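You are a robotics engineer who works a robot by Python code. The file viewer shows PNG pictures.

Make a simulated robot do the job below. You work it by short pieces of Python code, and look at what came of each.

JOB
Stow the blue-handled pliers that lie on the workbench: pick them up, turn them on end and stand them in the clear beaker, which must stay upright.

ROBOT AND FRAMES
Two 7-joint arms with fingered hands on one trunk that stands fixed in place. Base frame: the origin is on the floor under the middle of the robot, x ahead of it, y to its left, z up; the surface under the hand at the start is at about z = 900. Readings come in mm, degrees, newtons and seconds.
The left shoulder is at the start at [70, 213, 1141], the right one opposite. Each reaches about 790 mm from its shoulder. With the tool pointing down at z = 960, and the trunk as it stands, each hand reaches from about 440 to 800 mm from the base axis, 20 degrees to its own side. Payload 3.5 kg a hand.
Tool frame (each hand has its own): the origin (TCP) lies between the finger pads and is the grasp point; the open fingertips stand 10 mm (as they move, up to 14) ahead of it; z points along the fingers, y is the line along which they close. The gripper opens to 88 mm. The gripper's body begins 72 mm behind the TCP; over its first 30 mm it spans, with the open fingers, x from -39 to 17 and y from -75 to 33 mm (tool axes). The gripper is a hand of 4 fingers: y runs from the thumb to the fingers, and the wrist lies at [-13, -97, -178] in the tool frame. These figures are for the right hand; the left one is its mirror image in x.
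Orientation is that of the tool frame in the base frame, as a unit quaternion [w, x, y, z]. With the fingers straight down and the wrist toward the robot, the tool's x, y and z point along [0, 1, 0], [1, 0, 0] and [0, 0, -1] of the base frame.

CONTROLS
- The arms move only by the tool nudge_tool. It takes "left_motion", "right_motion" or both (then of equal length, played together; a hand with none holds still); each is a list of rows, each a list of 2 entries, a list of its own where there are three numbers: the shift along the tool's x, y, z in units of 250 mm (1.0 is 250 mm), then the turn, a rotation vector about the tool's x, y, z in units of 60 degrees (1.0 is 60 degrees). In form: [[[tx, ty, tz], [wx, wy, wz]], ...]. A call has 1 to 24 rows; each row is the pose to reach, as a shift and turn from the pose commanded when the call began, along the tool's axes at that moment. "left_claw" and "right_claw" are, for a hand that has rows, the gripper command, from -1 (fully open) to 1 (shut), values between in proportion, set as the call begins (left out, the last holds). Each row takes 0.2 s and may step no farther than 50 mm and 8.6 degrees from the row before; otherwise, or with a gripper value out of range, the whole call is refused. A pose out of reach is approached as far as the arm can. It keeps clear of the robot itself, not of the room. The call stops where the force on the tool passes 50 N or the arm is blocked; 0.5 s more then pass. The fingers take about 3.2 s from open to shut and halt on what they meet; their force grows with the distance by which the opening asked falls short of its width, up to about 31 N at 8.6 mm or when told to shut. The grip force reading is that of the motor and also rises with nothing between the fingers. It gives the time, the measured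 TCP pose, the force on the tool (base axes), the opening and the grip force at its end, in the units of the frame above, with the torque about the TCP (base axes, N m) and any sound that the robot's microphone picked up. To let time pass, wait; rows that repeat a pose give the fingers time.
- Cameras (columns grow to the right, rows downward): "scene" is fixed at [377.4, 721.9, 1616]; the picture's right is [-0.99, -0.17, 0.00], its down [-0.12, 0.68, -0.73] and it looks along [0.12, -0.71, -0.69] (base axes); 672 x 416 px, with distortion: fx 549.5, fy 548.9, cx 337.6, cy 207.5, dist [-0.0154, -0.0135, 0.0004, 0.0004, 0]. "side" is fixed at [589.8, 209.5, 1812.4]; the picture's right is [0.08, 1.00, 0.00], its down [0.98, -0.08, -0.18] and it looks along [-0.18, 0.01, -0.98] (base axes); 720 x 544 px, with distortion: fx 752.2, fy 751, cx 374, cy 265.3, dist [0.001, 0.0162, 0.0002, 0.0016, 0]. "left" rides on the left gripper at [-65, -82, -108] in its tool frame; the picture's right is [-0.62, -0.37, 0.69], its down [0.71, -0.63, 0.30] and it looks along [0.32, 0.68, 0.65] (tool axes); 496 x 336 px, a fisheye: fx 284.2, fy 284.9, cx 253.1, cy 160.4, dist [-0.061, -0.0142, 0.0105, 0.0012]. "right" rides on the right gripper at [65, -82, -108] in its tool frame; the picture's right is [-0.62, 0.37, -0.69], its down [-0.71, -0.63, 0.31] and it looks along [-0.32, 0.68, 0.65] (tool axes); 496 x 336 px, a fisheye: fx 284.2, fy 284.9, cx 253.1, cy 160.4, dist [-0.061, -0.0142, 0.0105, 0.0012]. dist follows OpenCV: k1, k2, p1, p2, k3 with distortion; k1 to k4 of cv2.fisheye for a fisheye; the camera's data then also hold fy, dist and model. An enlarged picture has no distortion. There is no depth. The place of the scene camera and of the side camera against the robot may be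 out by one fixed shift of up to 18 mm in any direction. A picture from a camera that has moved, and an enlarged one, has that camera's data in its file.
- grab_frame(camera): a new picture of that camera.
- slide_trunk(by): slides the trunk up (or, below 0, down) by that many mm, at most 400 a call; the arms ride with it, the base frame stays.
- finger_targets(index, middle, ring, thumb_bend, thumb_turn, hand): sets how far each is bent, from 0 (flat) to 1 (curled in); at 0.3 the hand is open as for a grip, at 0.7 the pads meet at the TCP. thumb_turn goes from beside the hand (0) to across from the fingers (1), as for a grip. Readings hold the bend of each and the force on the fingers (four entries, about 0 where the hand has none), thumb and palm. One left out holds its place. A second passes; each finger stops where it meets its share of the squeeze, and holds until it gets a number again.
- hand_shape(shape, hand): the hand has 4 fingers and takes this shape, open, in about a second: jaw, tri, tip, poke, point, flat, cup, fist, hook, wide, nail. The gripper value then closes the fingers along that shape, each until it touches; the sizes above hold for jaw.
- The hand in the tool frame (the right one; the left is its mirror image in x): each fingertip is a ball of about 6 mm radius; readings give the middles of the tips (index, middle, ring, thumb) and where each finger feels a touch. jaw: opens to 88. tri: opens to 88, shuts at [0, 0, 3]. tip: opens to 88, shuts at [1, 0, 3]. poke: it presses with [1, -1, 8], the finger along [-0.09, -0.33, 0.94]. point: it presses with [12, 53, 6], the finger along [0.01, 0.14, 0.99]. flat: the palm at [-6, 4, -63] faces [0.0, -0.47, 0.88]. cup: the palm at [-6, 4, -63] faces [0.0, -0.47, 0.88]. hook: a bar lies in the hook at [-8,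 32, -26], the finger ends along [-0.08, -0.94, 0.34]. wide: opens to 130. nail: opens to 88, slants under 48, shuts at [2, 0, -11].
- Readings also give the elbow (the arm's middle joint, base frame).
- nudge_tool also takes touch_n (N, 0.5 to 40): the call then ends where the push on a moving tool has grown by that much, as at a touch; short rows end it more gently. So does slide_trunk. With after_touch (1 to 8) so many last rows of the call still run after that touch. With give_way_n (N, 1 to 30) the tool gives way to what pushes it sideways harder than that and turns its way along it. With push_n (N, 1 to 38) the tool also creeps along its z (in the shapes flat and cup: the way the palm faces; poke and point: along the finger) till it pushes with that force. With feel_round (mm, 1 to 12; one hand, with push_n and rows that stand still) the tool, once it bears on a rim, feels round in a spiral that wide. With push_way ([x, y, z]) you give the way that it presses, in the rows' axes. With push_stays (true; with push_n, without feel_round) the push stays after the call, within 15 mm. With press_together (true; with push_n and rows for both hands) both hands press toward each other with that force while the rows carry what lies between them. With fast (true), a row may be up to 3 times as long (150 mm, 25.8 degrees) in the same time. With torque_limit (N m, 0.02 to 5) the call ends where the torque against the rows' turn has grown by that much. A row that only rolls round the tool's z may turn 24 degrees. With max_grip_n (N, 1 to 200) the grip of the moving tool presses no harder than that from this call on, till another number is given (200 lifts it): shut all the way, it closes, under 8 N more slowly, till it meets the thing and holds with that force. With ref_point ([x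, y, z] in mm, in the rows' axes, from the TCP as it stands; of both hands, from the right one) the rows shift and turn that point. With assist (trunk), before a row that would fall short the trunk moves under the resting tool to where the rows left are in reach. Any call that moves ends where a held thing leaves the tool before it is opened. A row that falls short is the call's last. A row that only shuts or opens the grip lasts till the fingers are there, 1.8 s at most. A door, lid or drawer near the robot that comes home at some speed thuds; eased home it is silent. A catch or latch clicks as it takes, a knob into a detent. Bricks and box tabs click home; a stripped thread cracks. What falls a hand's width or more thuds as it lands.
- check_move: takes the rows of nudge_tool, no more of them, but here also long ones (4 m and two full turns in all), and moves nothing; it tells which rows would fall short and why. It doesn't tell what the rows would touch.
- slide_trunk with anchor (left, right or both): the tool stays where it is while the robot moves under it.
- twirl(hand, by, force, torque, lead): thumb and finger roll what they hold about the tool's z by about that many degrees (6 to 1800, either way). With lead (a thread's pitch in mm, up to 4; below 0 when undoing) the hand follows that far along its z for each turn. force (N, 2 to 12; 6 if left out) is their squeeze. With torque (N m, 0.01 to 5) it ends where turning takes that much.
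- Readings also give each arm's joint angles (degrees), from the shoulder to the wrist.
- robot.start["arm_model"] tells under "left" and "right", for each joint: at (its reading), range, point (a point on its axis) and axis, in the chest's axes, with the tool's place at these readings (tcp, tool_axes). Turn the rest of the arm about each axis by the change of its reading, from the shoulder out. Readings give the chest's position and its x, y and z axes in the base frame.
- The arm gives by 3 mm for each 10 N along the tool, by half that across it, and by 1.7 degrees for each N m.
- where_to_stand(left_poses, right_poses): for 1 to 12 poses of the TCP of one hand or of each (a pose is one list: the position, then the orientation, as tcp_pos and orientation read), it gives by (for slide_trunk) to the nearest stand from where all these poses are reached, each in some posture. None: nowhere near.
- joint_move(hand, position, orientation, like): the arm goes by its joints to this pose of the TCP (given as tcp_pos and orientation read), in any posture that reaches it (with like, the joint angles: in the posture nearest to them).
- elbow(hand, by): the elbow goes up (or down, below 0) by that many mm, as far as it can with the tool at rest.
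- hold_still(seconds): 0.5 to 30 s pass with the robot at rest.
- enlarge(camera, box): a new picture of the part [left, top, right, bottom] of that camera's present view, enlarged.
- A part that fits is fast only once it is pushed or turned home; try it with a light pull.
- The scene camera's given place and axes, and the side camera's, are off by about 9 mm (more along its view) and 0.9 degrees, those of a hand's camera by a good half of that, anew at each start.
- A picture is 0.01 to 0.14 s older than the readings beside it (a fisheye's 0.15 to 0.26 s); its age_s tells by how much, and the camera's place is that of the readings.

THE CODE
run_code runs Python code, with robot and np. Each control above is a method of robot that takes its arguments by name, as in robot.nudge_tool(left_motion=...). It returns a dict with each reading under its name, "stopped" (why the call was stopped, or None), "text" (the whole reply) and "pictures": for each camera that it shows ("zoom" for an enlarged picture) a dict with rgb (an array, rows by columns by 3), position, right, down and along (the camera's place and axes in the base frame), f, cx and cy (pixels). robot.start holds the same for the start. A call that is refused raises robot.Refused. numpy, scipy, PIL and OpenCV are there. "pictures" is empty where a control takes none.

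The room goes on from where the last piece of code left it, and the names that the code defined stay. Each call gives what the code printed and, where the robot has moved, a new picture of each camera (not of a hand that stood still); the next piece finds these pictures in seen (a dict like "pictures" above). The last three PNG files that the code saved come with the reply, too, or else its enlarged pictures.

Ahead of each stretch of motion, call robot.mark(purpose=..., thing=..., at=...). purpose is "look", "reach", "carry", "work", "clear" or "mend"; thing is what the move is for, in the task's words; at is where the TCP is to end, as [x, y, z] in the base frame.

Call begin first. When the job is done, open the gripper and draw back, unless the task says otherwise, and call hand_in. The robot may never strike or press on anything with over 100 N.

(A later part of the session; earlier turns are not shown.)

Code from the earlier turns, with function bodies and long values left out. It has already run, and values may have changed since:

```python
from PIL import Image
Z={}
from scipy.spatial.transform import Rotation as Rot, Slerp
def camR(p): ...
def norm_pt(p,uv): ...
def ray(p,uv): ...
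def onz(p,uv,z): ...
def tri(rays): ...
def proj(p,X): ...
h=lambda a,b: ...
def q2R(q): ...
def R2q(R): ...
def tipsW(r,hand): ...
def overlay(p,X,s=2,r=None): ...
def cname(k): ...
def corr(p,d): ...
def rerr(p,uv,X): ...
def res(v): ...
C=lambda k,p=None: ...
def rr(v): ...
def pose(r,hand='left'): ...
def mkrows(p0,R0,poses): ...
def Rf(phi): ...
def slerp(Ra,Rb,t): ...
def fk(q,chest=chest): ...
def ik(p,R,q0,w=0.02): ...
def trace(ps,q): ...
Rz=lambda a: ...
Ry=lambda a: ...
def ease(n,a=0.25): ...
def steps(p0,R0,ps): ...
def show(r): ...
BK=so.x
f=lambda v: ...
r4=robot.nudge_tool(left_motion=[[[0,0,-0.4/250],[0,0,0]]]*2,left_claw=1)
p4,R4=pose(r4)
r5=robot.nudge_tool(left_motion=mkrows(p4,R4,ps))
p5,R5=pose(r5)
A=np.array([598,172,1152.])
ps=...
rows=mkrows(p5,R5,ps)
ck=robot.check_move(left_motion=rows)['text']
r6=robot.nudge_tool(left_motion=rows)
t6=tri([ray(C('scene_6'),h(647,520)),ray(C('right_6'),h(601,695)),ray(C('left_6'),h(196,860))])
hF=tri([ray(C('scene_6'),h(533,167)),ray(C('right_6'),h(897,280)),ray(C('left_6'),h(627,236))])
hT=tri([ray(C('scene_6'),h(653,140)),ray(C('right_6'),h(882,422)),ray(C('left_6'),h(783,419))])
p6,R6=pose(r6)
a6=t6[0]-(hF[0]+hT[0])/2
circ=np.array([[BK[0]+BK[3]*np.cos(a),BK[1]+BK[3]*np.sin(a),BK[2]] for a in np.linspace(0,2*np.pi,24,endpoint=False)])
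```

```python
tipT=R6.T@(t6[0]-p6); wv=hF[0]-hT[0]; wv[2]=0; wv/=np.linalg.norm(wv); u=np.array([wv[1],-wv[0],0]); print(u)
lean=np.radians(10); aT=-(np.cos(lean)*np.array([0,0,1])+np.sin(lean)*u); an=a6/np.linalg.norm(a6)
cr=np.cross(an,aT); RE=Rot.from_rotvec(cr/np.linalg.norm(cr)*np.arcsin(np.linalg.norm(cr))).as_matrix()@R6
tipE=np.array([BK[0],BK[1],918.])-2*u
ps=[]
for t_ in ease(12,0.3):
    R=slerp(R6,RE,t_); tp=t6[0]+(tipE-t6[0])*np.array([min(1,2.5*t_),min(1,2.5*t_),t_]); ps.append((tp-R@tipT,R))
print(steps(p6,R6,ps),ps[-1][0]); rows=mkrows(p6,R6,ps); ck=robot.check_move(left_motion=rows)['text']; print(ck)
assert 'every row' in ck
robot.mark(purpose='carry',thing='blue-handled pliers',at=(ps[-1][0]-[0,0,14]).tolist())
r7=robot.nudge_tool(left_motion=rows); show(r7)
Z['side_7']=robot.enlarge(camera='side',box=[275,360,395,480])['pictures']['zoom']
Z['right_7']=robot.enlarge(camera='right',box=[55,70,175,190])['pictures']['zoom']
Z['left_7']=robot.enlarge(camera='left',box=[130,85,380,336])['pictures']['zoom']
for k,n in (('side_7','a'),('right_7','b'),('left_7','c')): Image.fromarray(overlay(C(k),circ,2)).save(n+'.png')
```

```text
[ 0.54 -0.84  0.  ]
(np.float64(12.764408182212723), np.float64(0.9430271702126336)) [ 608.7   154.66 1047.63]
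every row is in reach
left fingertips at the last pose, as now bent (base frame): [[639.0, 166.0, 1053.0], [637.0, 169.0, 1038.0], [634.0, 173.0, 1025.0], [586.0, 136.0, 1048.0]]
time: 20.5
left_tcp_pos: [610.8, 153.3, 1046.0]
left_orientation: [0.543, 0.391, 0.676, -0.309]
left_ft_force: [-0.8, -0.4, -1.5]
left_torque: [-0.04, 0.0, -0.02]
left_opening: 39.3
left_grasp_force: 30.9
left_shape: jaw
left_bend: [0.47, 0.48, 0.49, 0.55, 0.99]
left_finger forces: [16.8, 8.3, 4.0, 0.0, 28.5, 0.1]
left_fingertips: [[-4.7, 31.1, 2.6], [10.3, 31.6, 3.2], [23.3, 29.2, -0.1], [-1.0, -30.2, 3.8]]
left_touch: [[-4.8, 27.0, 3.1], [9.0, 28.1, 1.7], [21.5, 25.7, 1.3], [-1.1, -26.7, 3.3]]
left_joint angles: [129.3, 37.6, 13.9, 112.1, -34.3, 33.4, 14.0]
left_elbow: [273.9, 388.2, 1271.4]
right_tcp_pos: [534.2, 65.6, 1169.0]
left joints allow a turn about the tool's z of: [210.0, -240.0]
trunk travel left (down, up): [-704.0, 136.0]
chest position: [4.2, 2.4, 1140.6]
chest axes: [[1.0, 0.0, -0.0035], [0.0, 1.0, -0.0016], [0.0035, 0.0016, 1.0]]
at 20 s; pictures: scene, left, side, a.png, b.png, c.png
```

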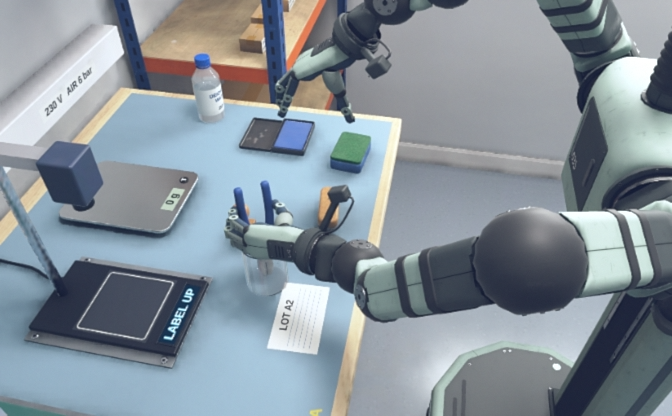

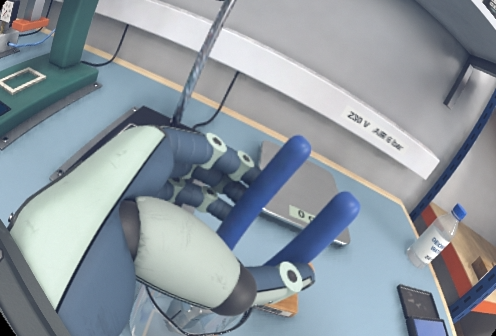

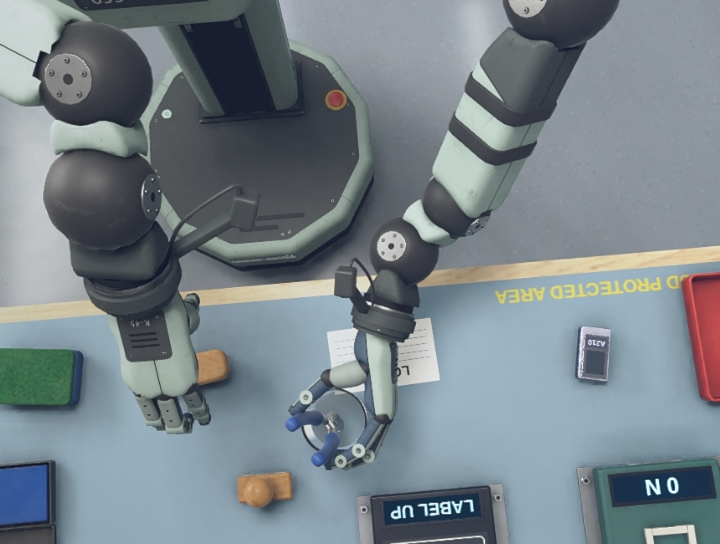

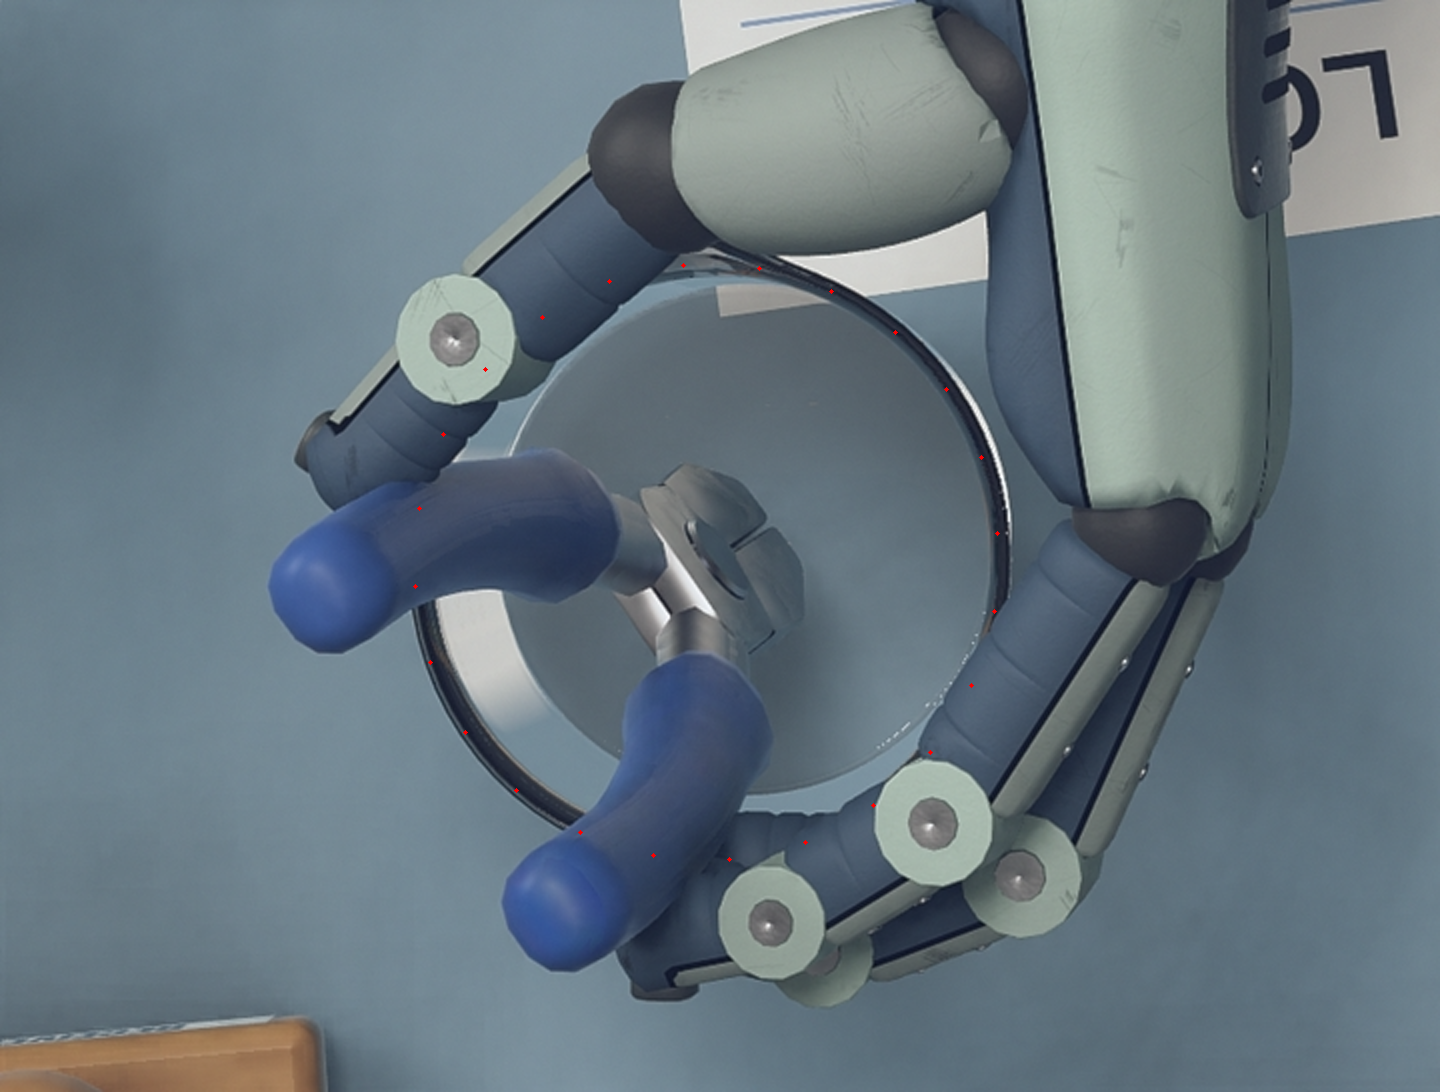

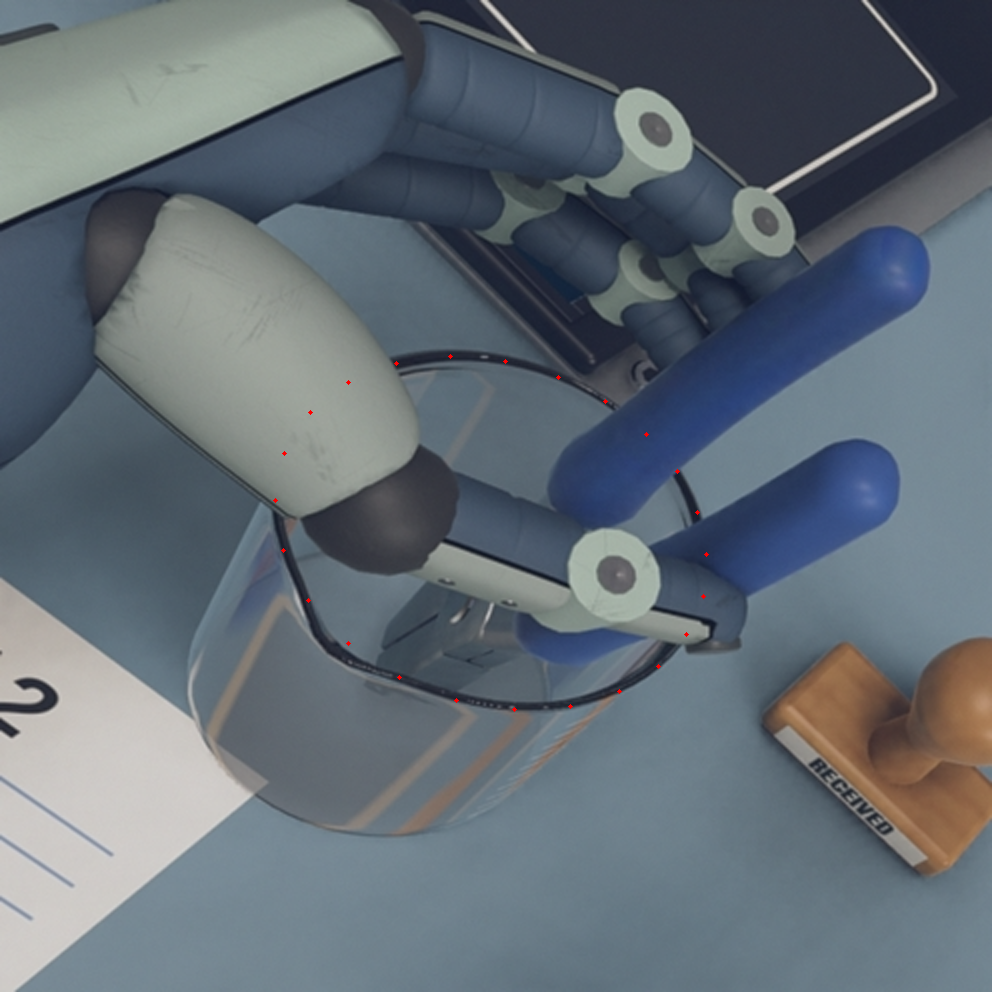

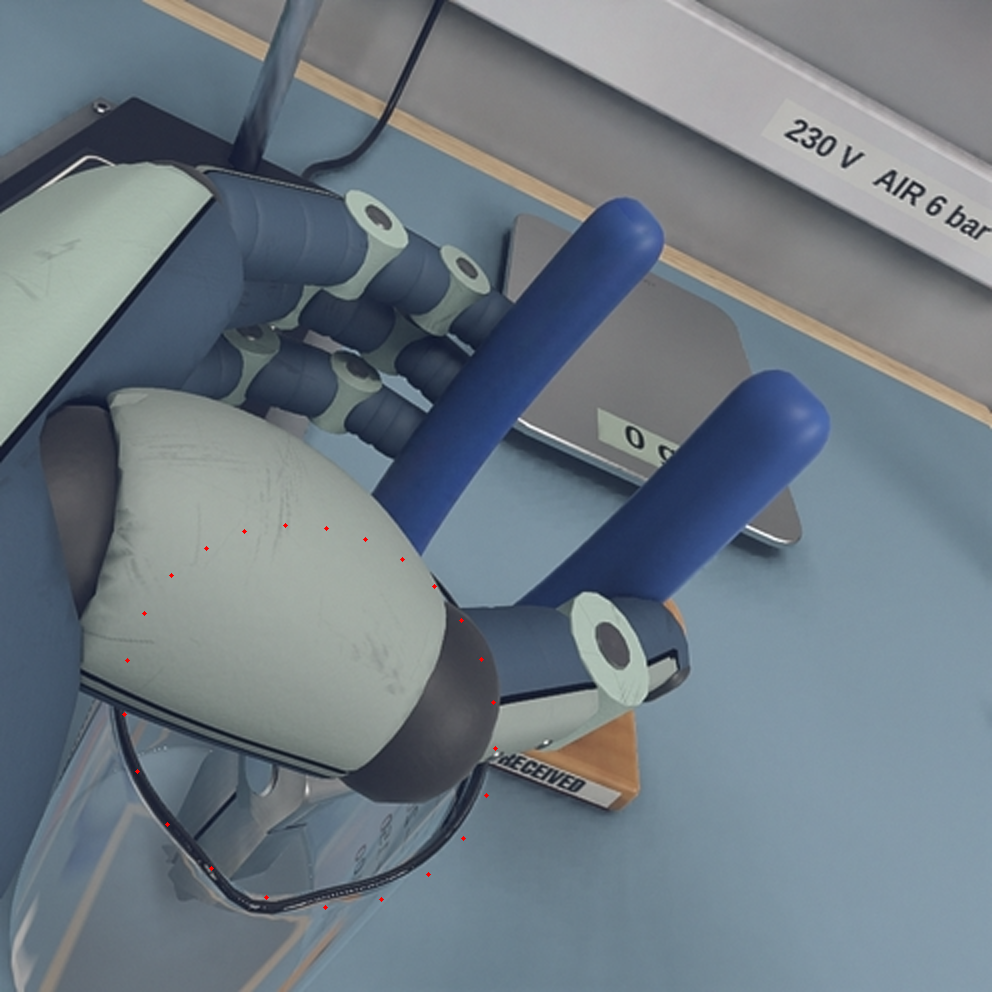

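```python
p7,R7=pose(r7)
ps=[(p7-u*min(1,d/8)*1.0-[0,0,d],R7) for d in [3,6,8,9,10,11,12,13,14,15,16,17,18]]
r8=robot.nudge_tool(left_motion=mkrows(p7,R7,ps),touch_n=2.0); show(r8)
p8,R8=pose(r8); print('tip',p8+R8@tipT)
Z['side_8']=robot.enlarge(camera='side',box=[275,360,395,480])['pictures']['zoom']
Z['scene_8']=robot.enlarge(camera='scene',box=[200,175,340,310])['pictures']['zoom']
for k,n in (('side_8','a'),('scene_8','b')): Image.fromarray(overlay(C(k),circ,2)).save(n+'.png')
```

```text
time: 23.2
left_tcp_pos: [610.0, 156.6, 1032.8]
left_orientation: [0.544, 0.39, 0.675, -0.311]
left_ft_force: [-0.7, -0.7, -0.2]
left_torque: [0.0, 0.01, 0.02]
left_opening: 39.3
left_grasp_force: 31.4
left_shape: jaw
left_bend: [0.47, 0.47, 0.49, 0.55, 1.0]
left_finger forces: [16.3, 9.6, 5.1, 0.0, 30.6, 0.1]
left_fingertips: [[-4.3, 31.0, 3.4], [10.3, 31.6, 3.2], [23.3, 29.2, -0.1], [-0.1, -29.2, 3.7]]
left_touch: [[-4.1, 27.9, 3.5], [9.9, 28.9, 2.0], [21.5, 26.4, 0.9], [0.2, -25.9, 3.2]]
left_joint angles: [126.5, 37.5, 13.9, 111.0, -36.6, 33.7, 12.3]
left_elbow: [277.9, 385.6, 1257.4]
right_tcp_pos: [534.0, 65.6, 1169.1]
left joints allow a turn about the tool's z of: [110.0, -240.0]
trunk travel left (down, up): [-704.0, 136.0]
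chest position: [3.8, 2.3, 1140.6]
chest axes: [[1.0, 0.0, -0.0031], [0.0, 1.0, -0.0015], [0.0031, 0.0015, 1.0]]
stopped in row 11 (left hand): the force on the tool changed by as much as was asked; the commanded pose now lies on the row's line, as far along as the tool got
tip [600.28 171.99 903.03]
at 23 s; pictures: scene, left, side, a.png, b.png
```

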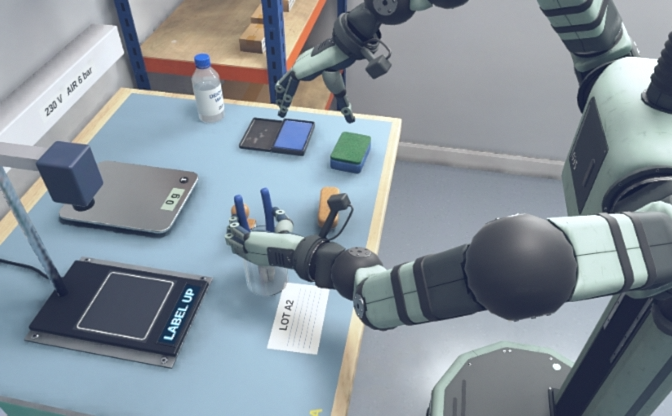

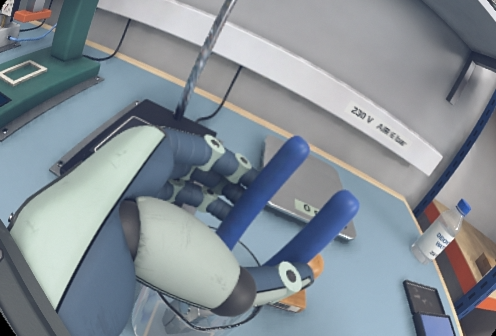

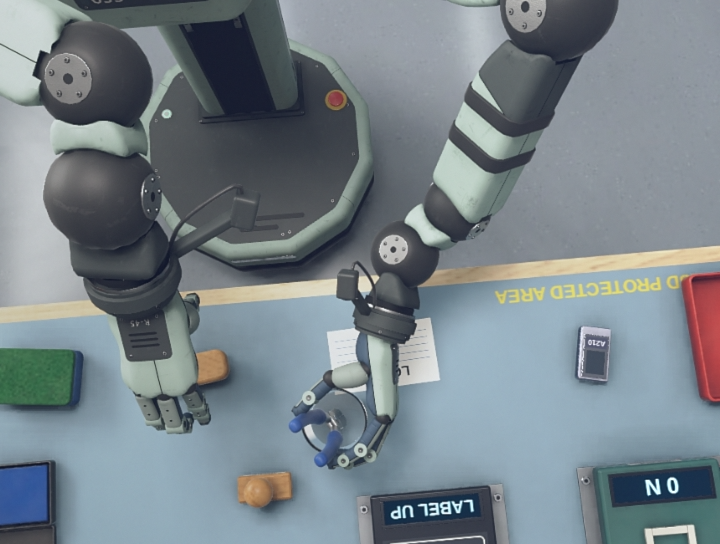

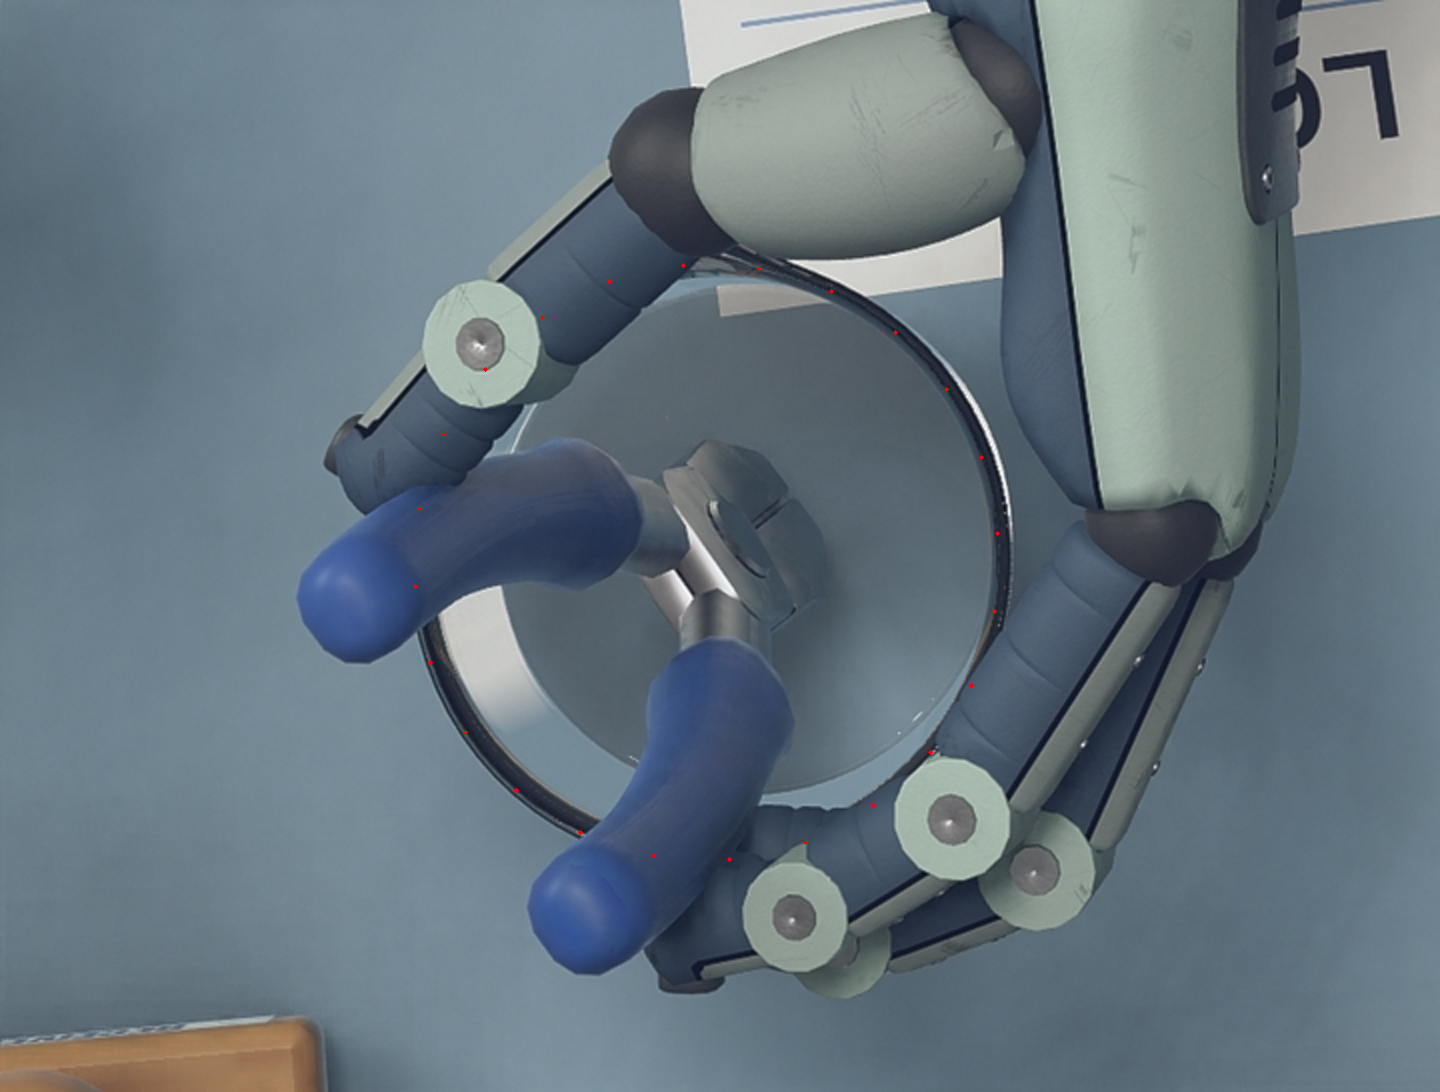

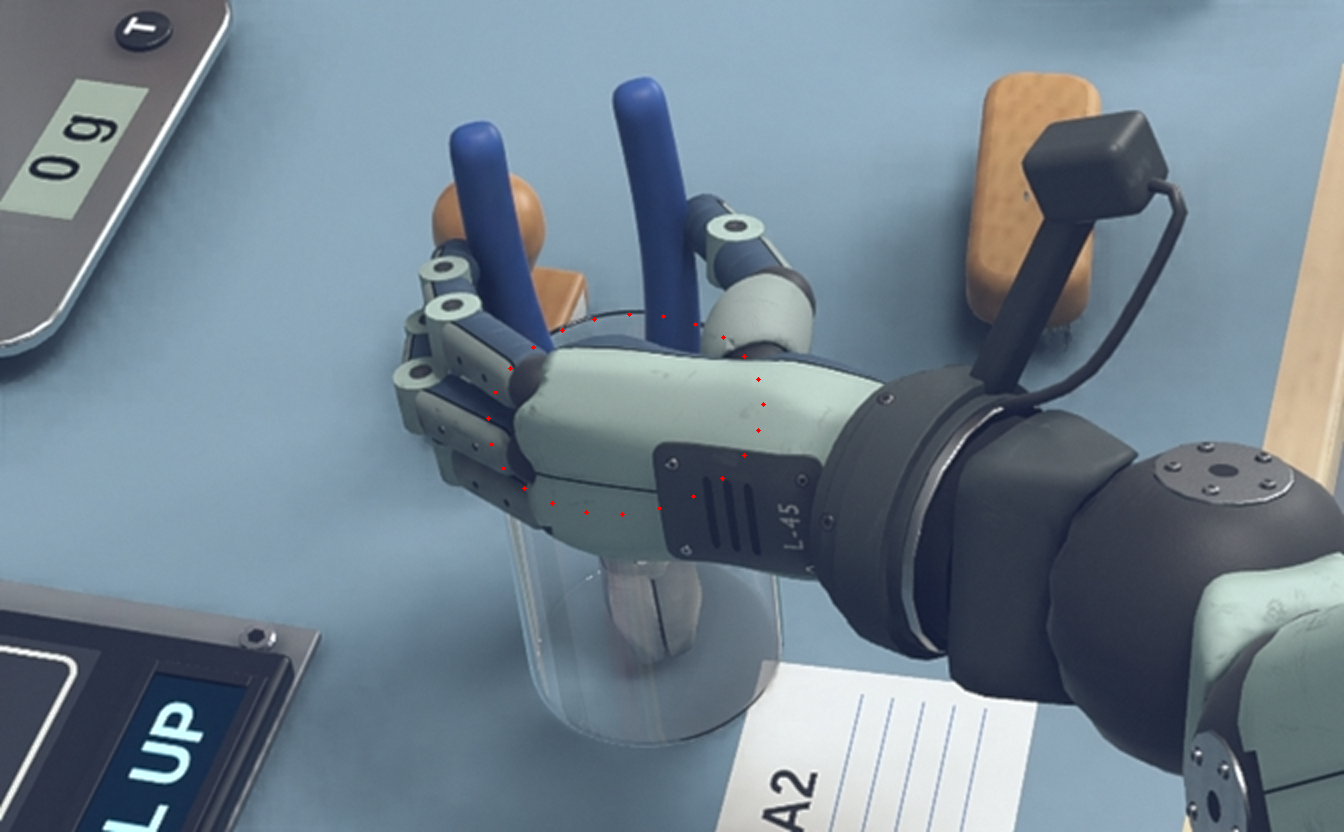

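```python
out=p8-R8[:,2]*105+[0,0,50]
robot.mark(purpose='clear',thing='blue-handled pliers',at=out.tolist())
r9=robot.nudge_tool(left_motion=[[[0,0,0],[0,0,0]]],left_claw=-1); show(r9)
Z['side_9']=robot.enlarge(camera='side',box=[265,355,405,490])['pictures']['zoom']
Z['right_9']=robot.enlarge(camera='right',box=[55,70,175,190])['pictures']['zoom']
for k,n in (('side_9','a'),('right_9','b')): Image.fromarray(overlay(C(k),circ,1.5)).save(n+'.png')
```

```text
time: 25.6
left_tcp_pos: [610.0, 156.8, 1032.7]
left_orientation: [0.544, 0.391, 0.675, -0.309]
left_ft_force: [-0.3, -0.2, 0.0]
left_mean force: [-0.03, -0.12, 0.11]
left_torque: [0.0, -0.05, -0.01]
left_opening: 82.7
left_grasp_force: 0.1
left_shape: jaw
left_bend: [0.3, 0.3, 0.3, 0.35, 0.97]
left_finger forces: [0.1, 0.1, 0.1, 0.0, 0.0, 0.0]
left_fingertips: [[-5.9, 50.1, 2.4], [10.0, 50.3, 3.5], [22.7, 49.8, 0.2], [-0.4, -50.9, 1.2]]
left_joint angles: [126.5, 37.5, 13.9, 111.0, -36.7, 33.7, 12.2]
left_elbow: [277.9, 385.6, 1257.4]
right_tcp_pos: [534.0, 65.7, 1169.1]
left joints allow a turn about the tool's z of: [110.0, -240.0]
trunk travel left (down, up): [-704.0, 136.0]
chest position: [3.9, 2.4, 1140.6]
chest axes: [[1.0, 0.0, -0.0032], [0.0, 1.0, -0.0016], [0.0032, 0.0016, 1.0]]
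at 26 s; pictures: scene, left, side, a.png, b.png
```

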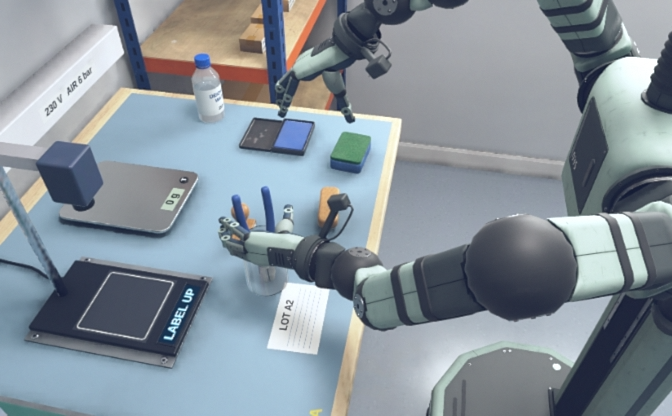

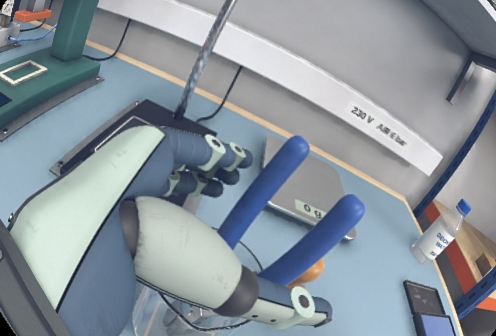

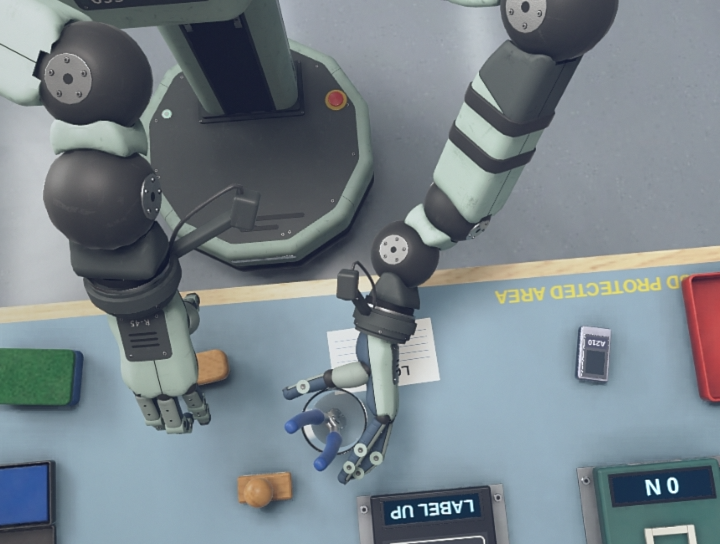

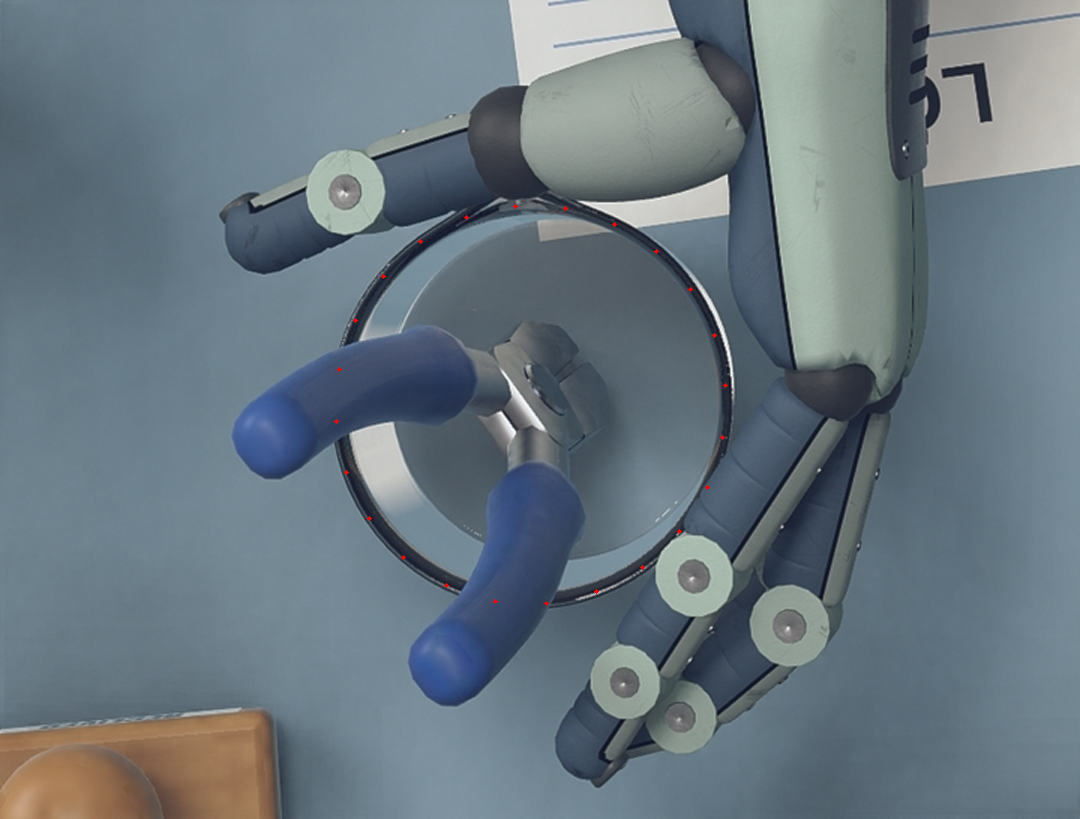

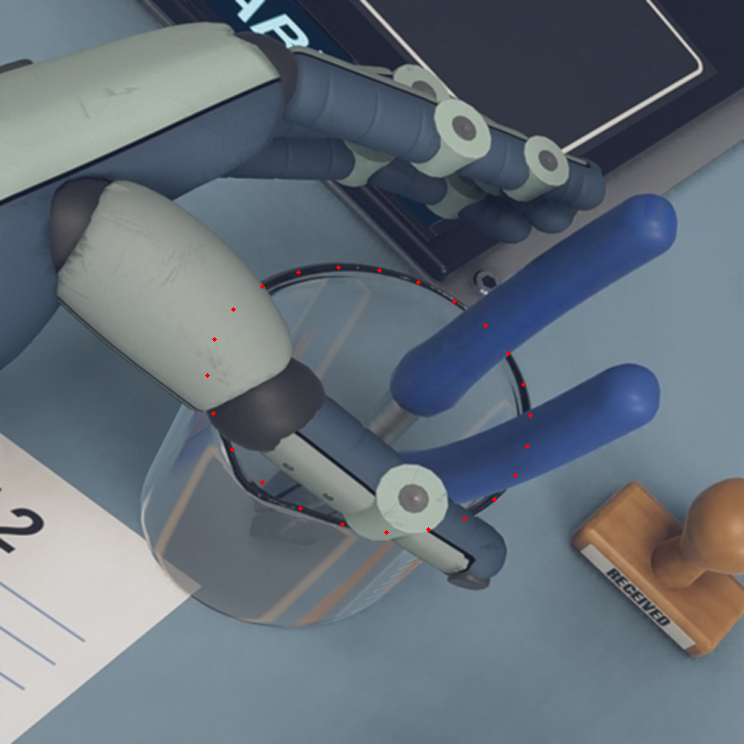

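```python
p9,R9=pose(r9); out=p9-R9[:,2]*135+[0,0,50]
ps=[(p9+(out-p9)*t_,R9) for t_ in ease(9,0.35)]
rows=mkrows(p9,R9,ps); ck=robot.check_move(left_motion=rows)['text']; print(ck)
assert 'every row' in ck
robot.mark(purpose='clear',thing='blue-handled pliers',at=out.tolist())
r10=robot.nudge_tool(left_motion=rows); show(r10)
Z['side_10']=robot.enlarge(camera='side',box=[265,355,405,490])['pictures']['zoom']
Z['right_10']=robot.enlarge(camera='right',box=[55,70,175,190])['pictures']['zoom']
Z['scene_10']=robot.enlarge(camera='scene',box=[200,175,340,310])['pictures']['zoom']
for k,n in (('side_10','a'),('right_10','b'),('scene_10','c')): Image.fromarray(overlay(C(k),circ,1.5)).save(n+'.png')
```

```text
every row is in reach
left fingertips at the last pose, as now bent (base frame): [[588.0, 291.0, 1119.0], [587.0, 293.0, 1104.0], [584.0, 298.0, 1092.0], [501.0, 243.0, 1113.0]]
time: 27.7
left_tcp_pos: [544.0, 269.2, 1116.4]
left_orientation: [0.543, 0.391, 0.675, -0.31]
left_ft_force: [-0.3, 0.5, 0.0]
left_torque: [0.01, -0.01, 0.03]
left_opening: 82.7
left_grasp_force: 0.1
left_shape: jaw
left_bend: [0.3, 0.3, 0.3, 0.35, 0.97]
left_finger forces: [0.0, 0.0, 0.0, 0.1, 0.0, 0.0]
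left_fingertips: [[-5.9, 50.1, 2.4], [10.0, 50.3, 3.5], [22.7, 49.8, 0.2], [-0.4, -50.9, 1.2]]
left_joint angles: [164.6, 52.3, -13.9, 121.1, -31.1, 12.7, 11.0]
left_elbow: [143.6, 450.7, 1298.0]
right_tcp_pos: [534.0, 65.6, 1169.2]
left joints allow a turn about the tool's z of: [130.0, -230.0]
trunk travel left (down, up): [-704.0, 136.0]
chest position: [3.1, 3.4, 1140.3]
chest axes: [[1.0, 0.0, -0.0026], [0.0, 1.0, -0.002], [0.0026, 0.002, 1.0]]
at 28 s; pictures: scene, left, side, a.png, b.png, c.png
```

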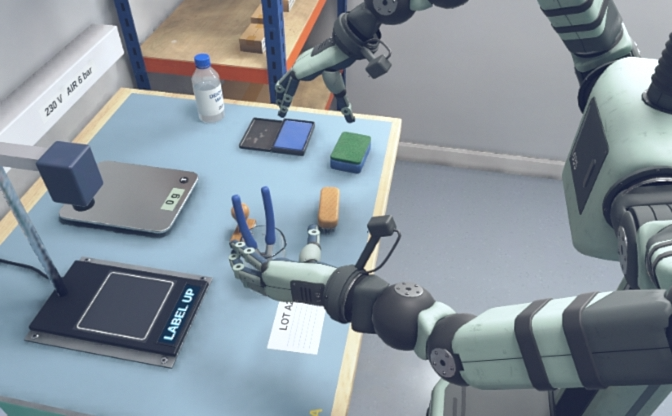

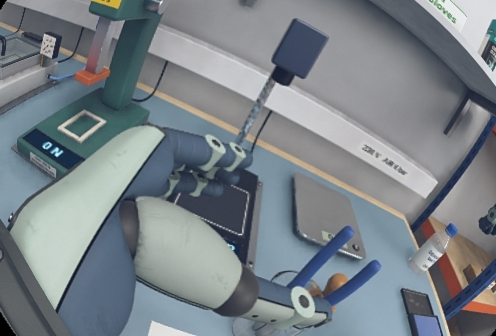

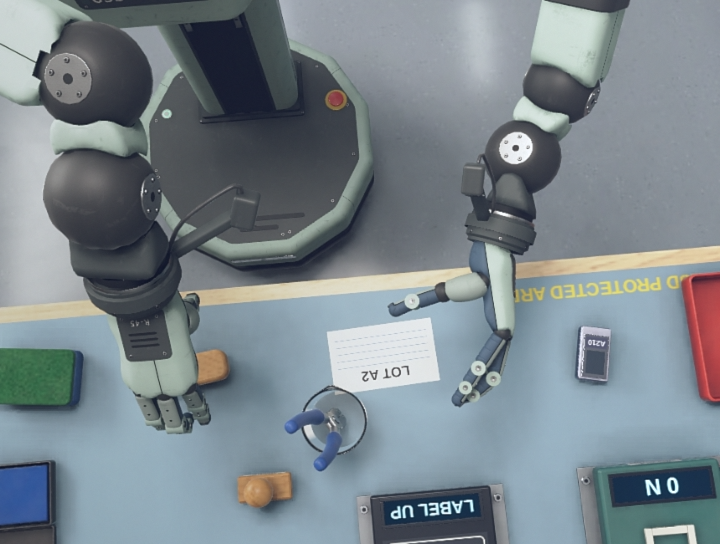

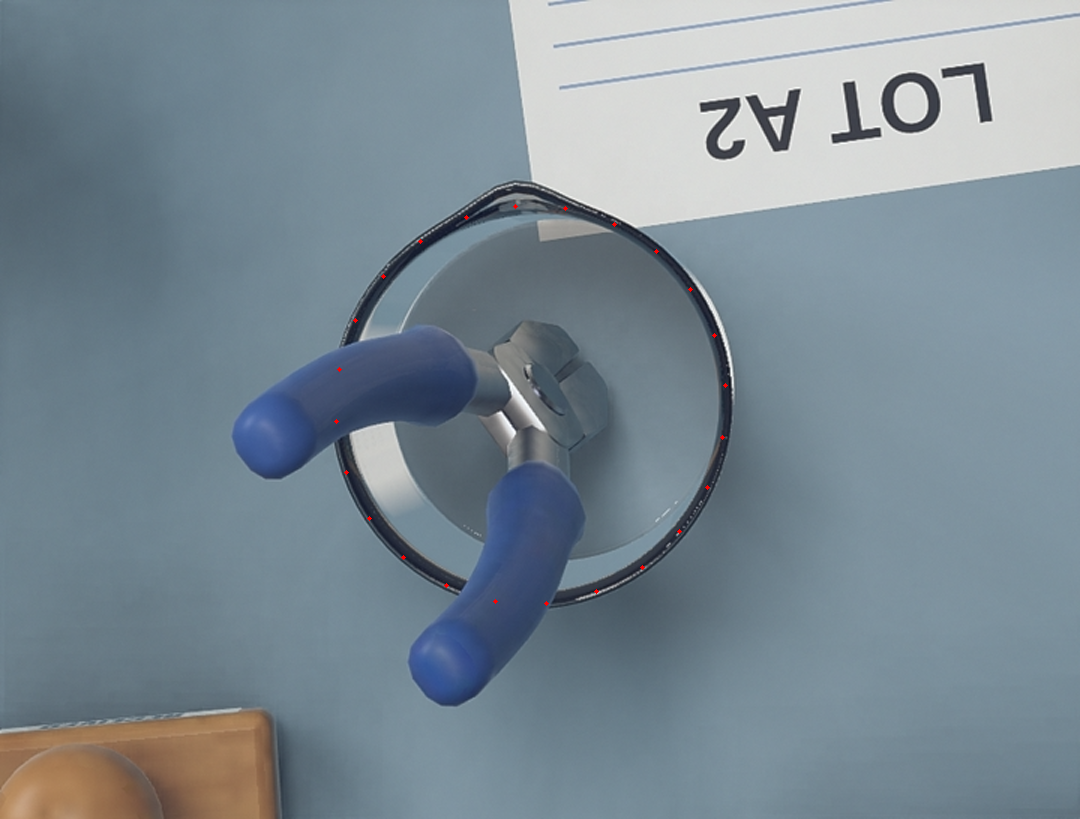

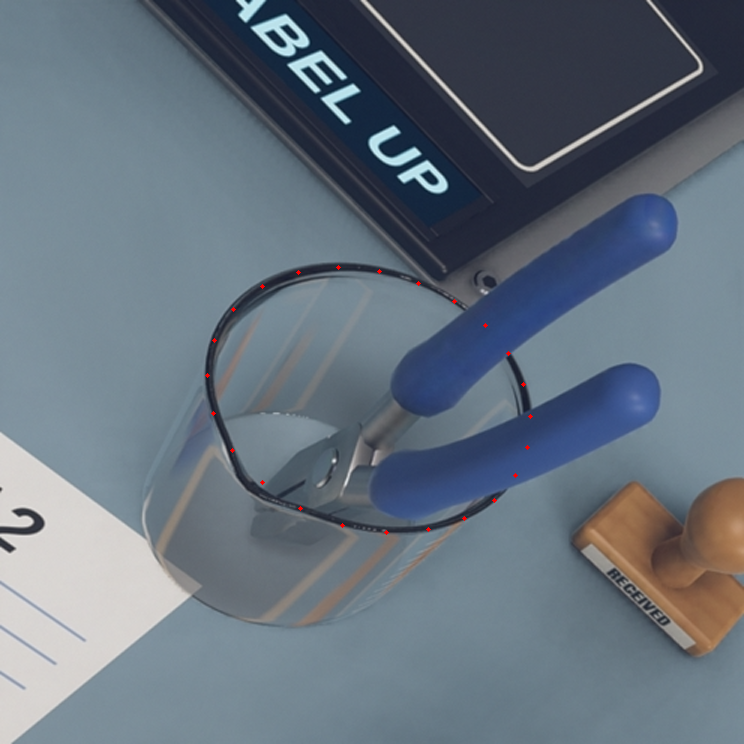

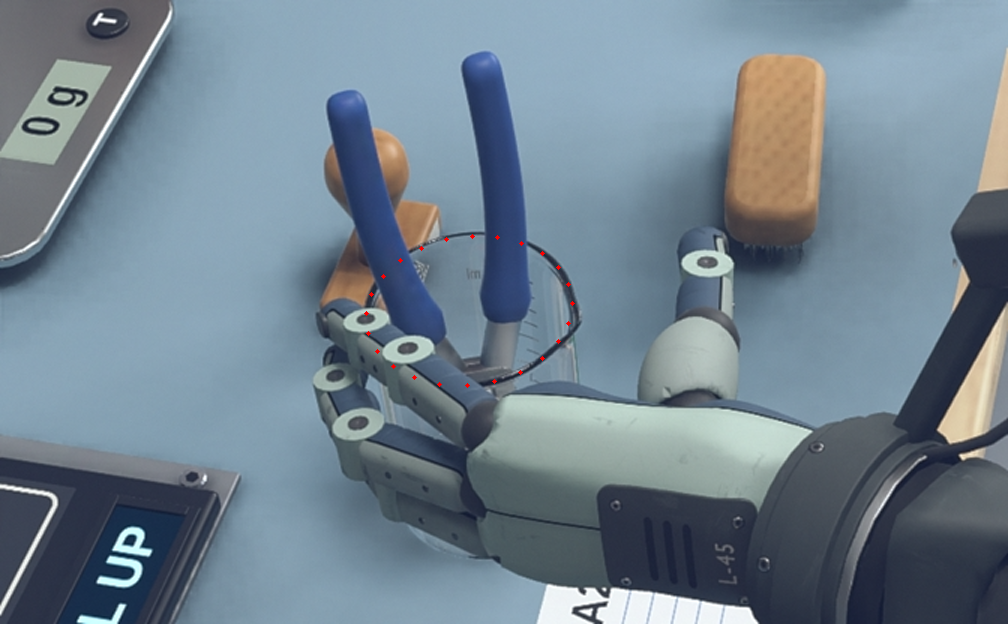

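Request:
hand_in()

```text
Handed in.
```

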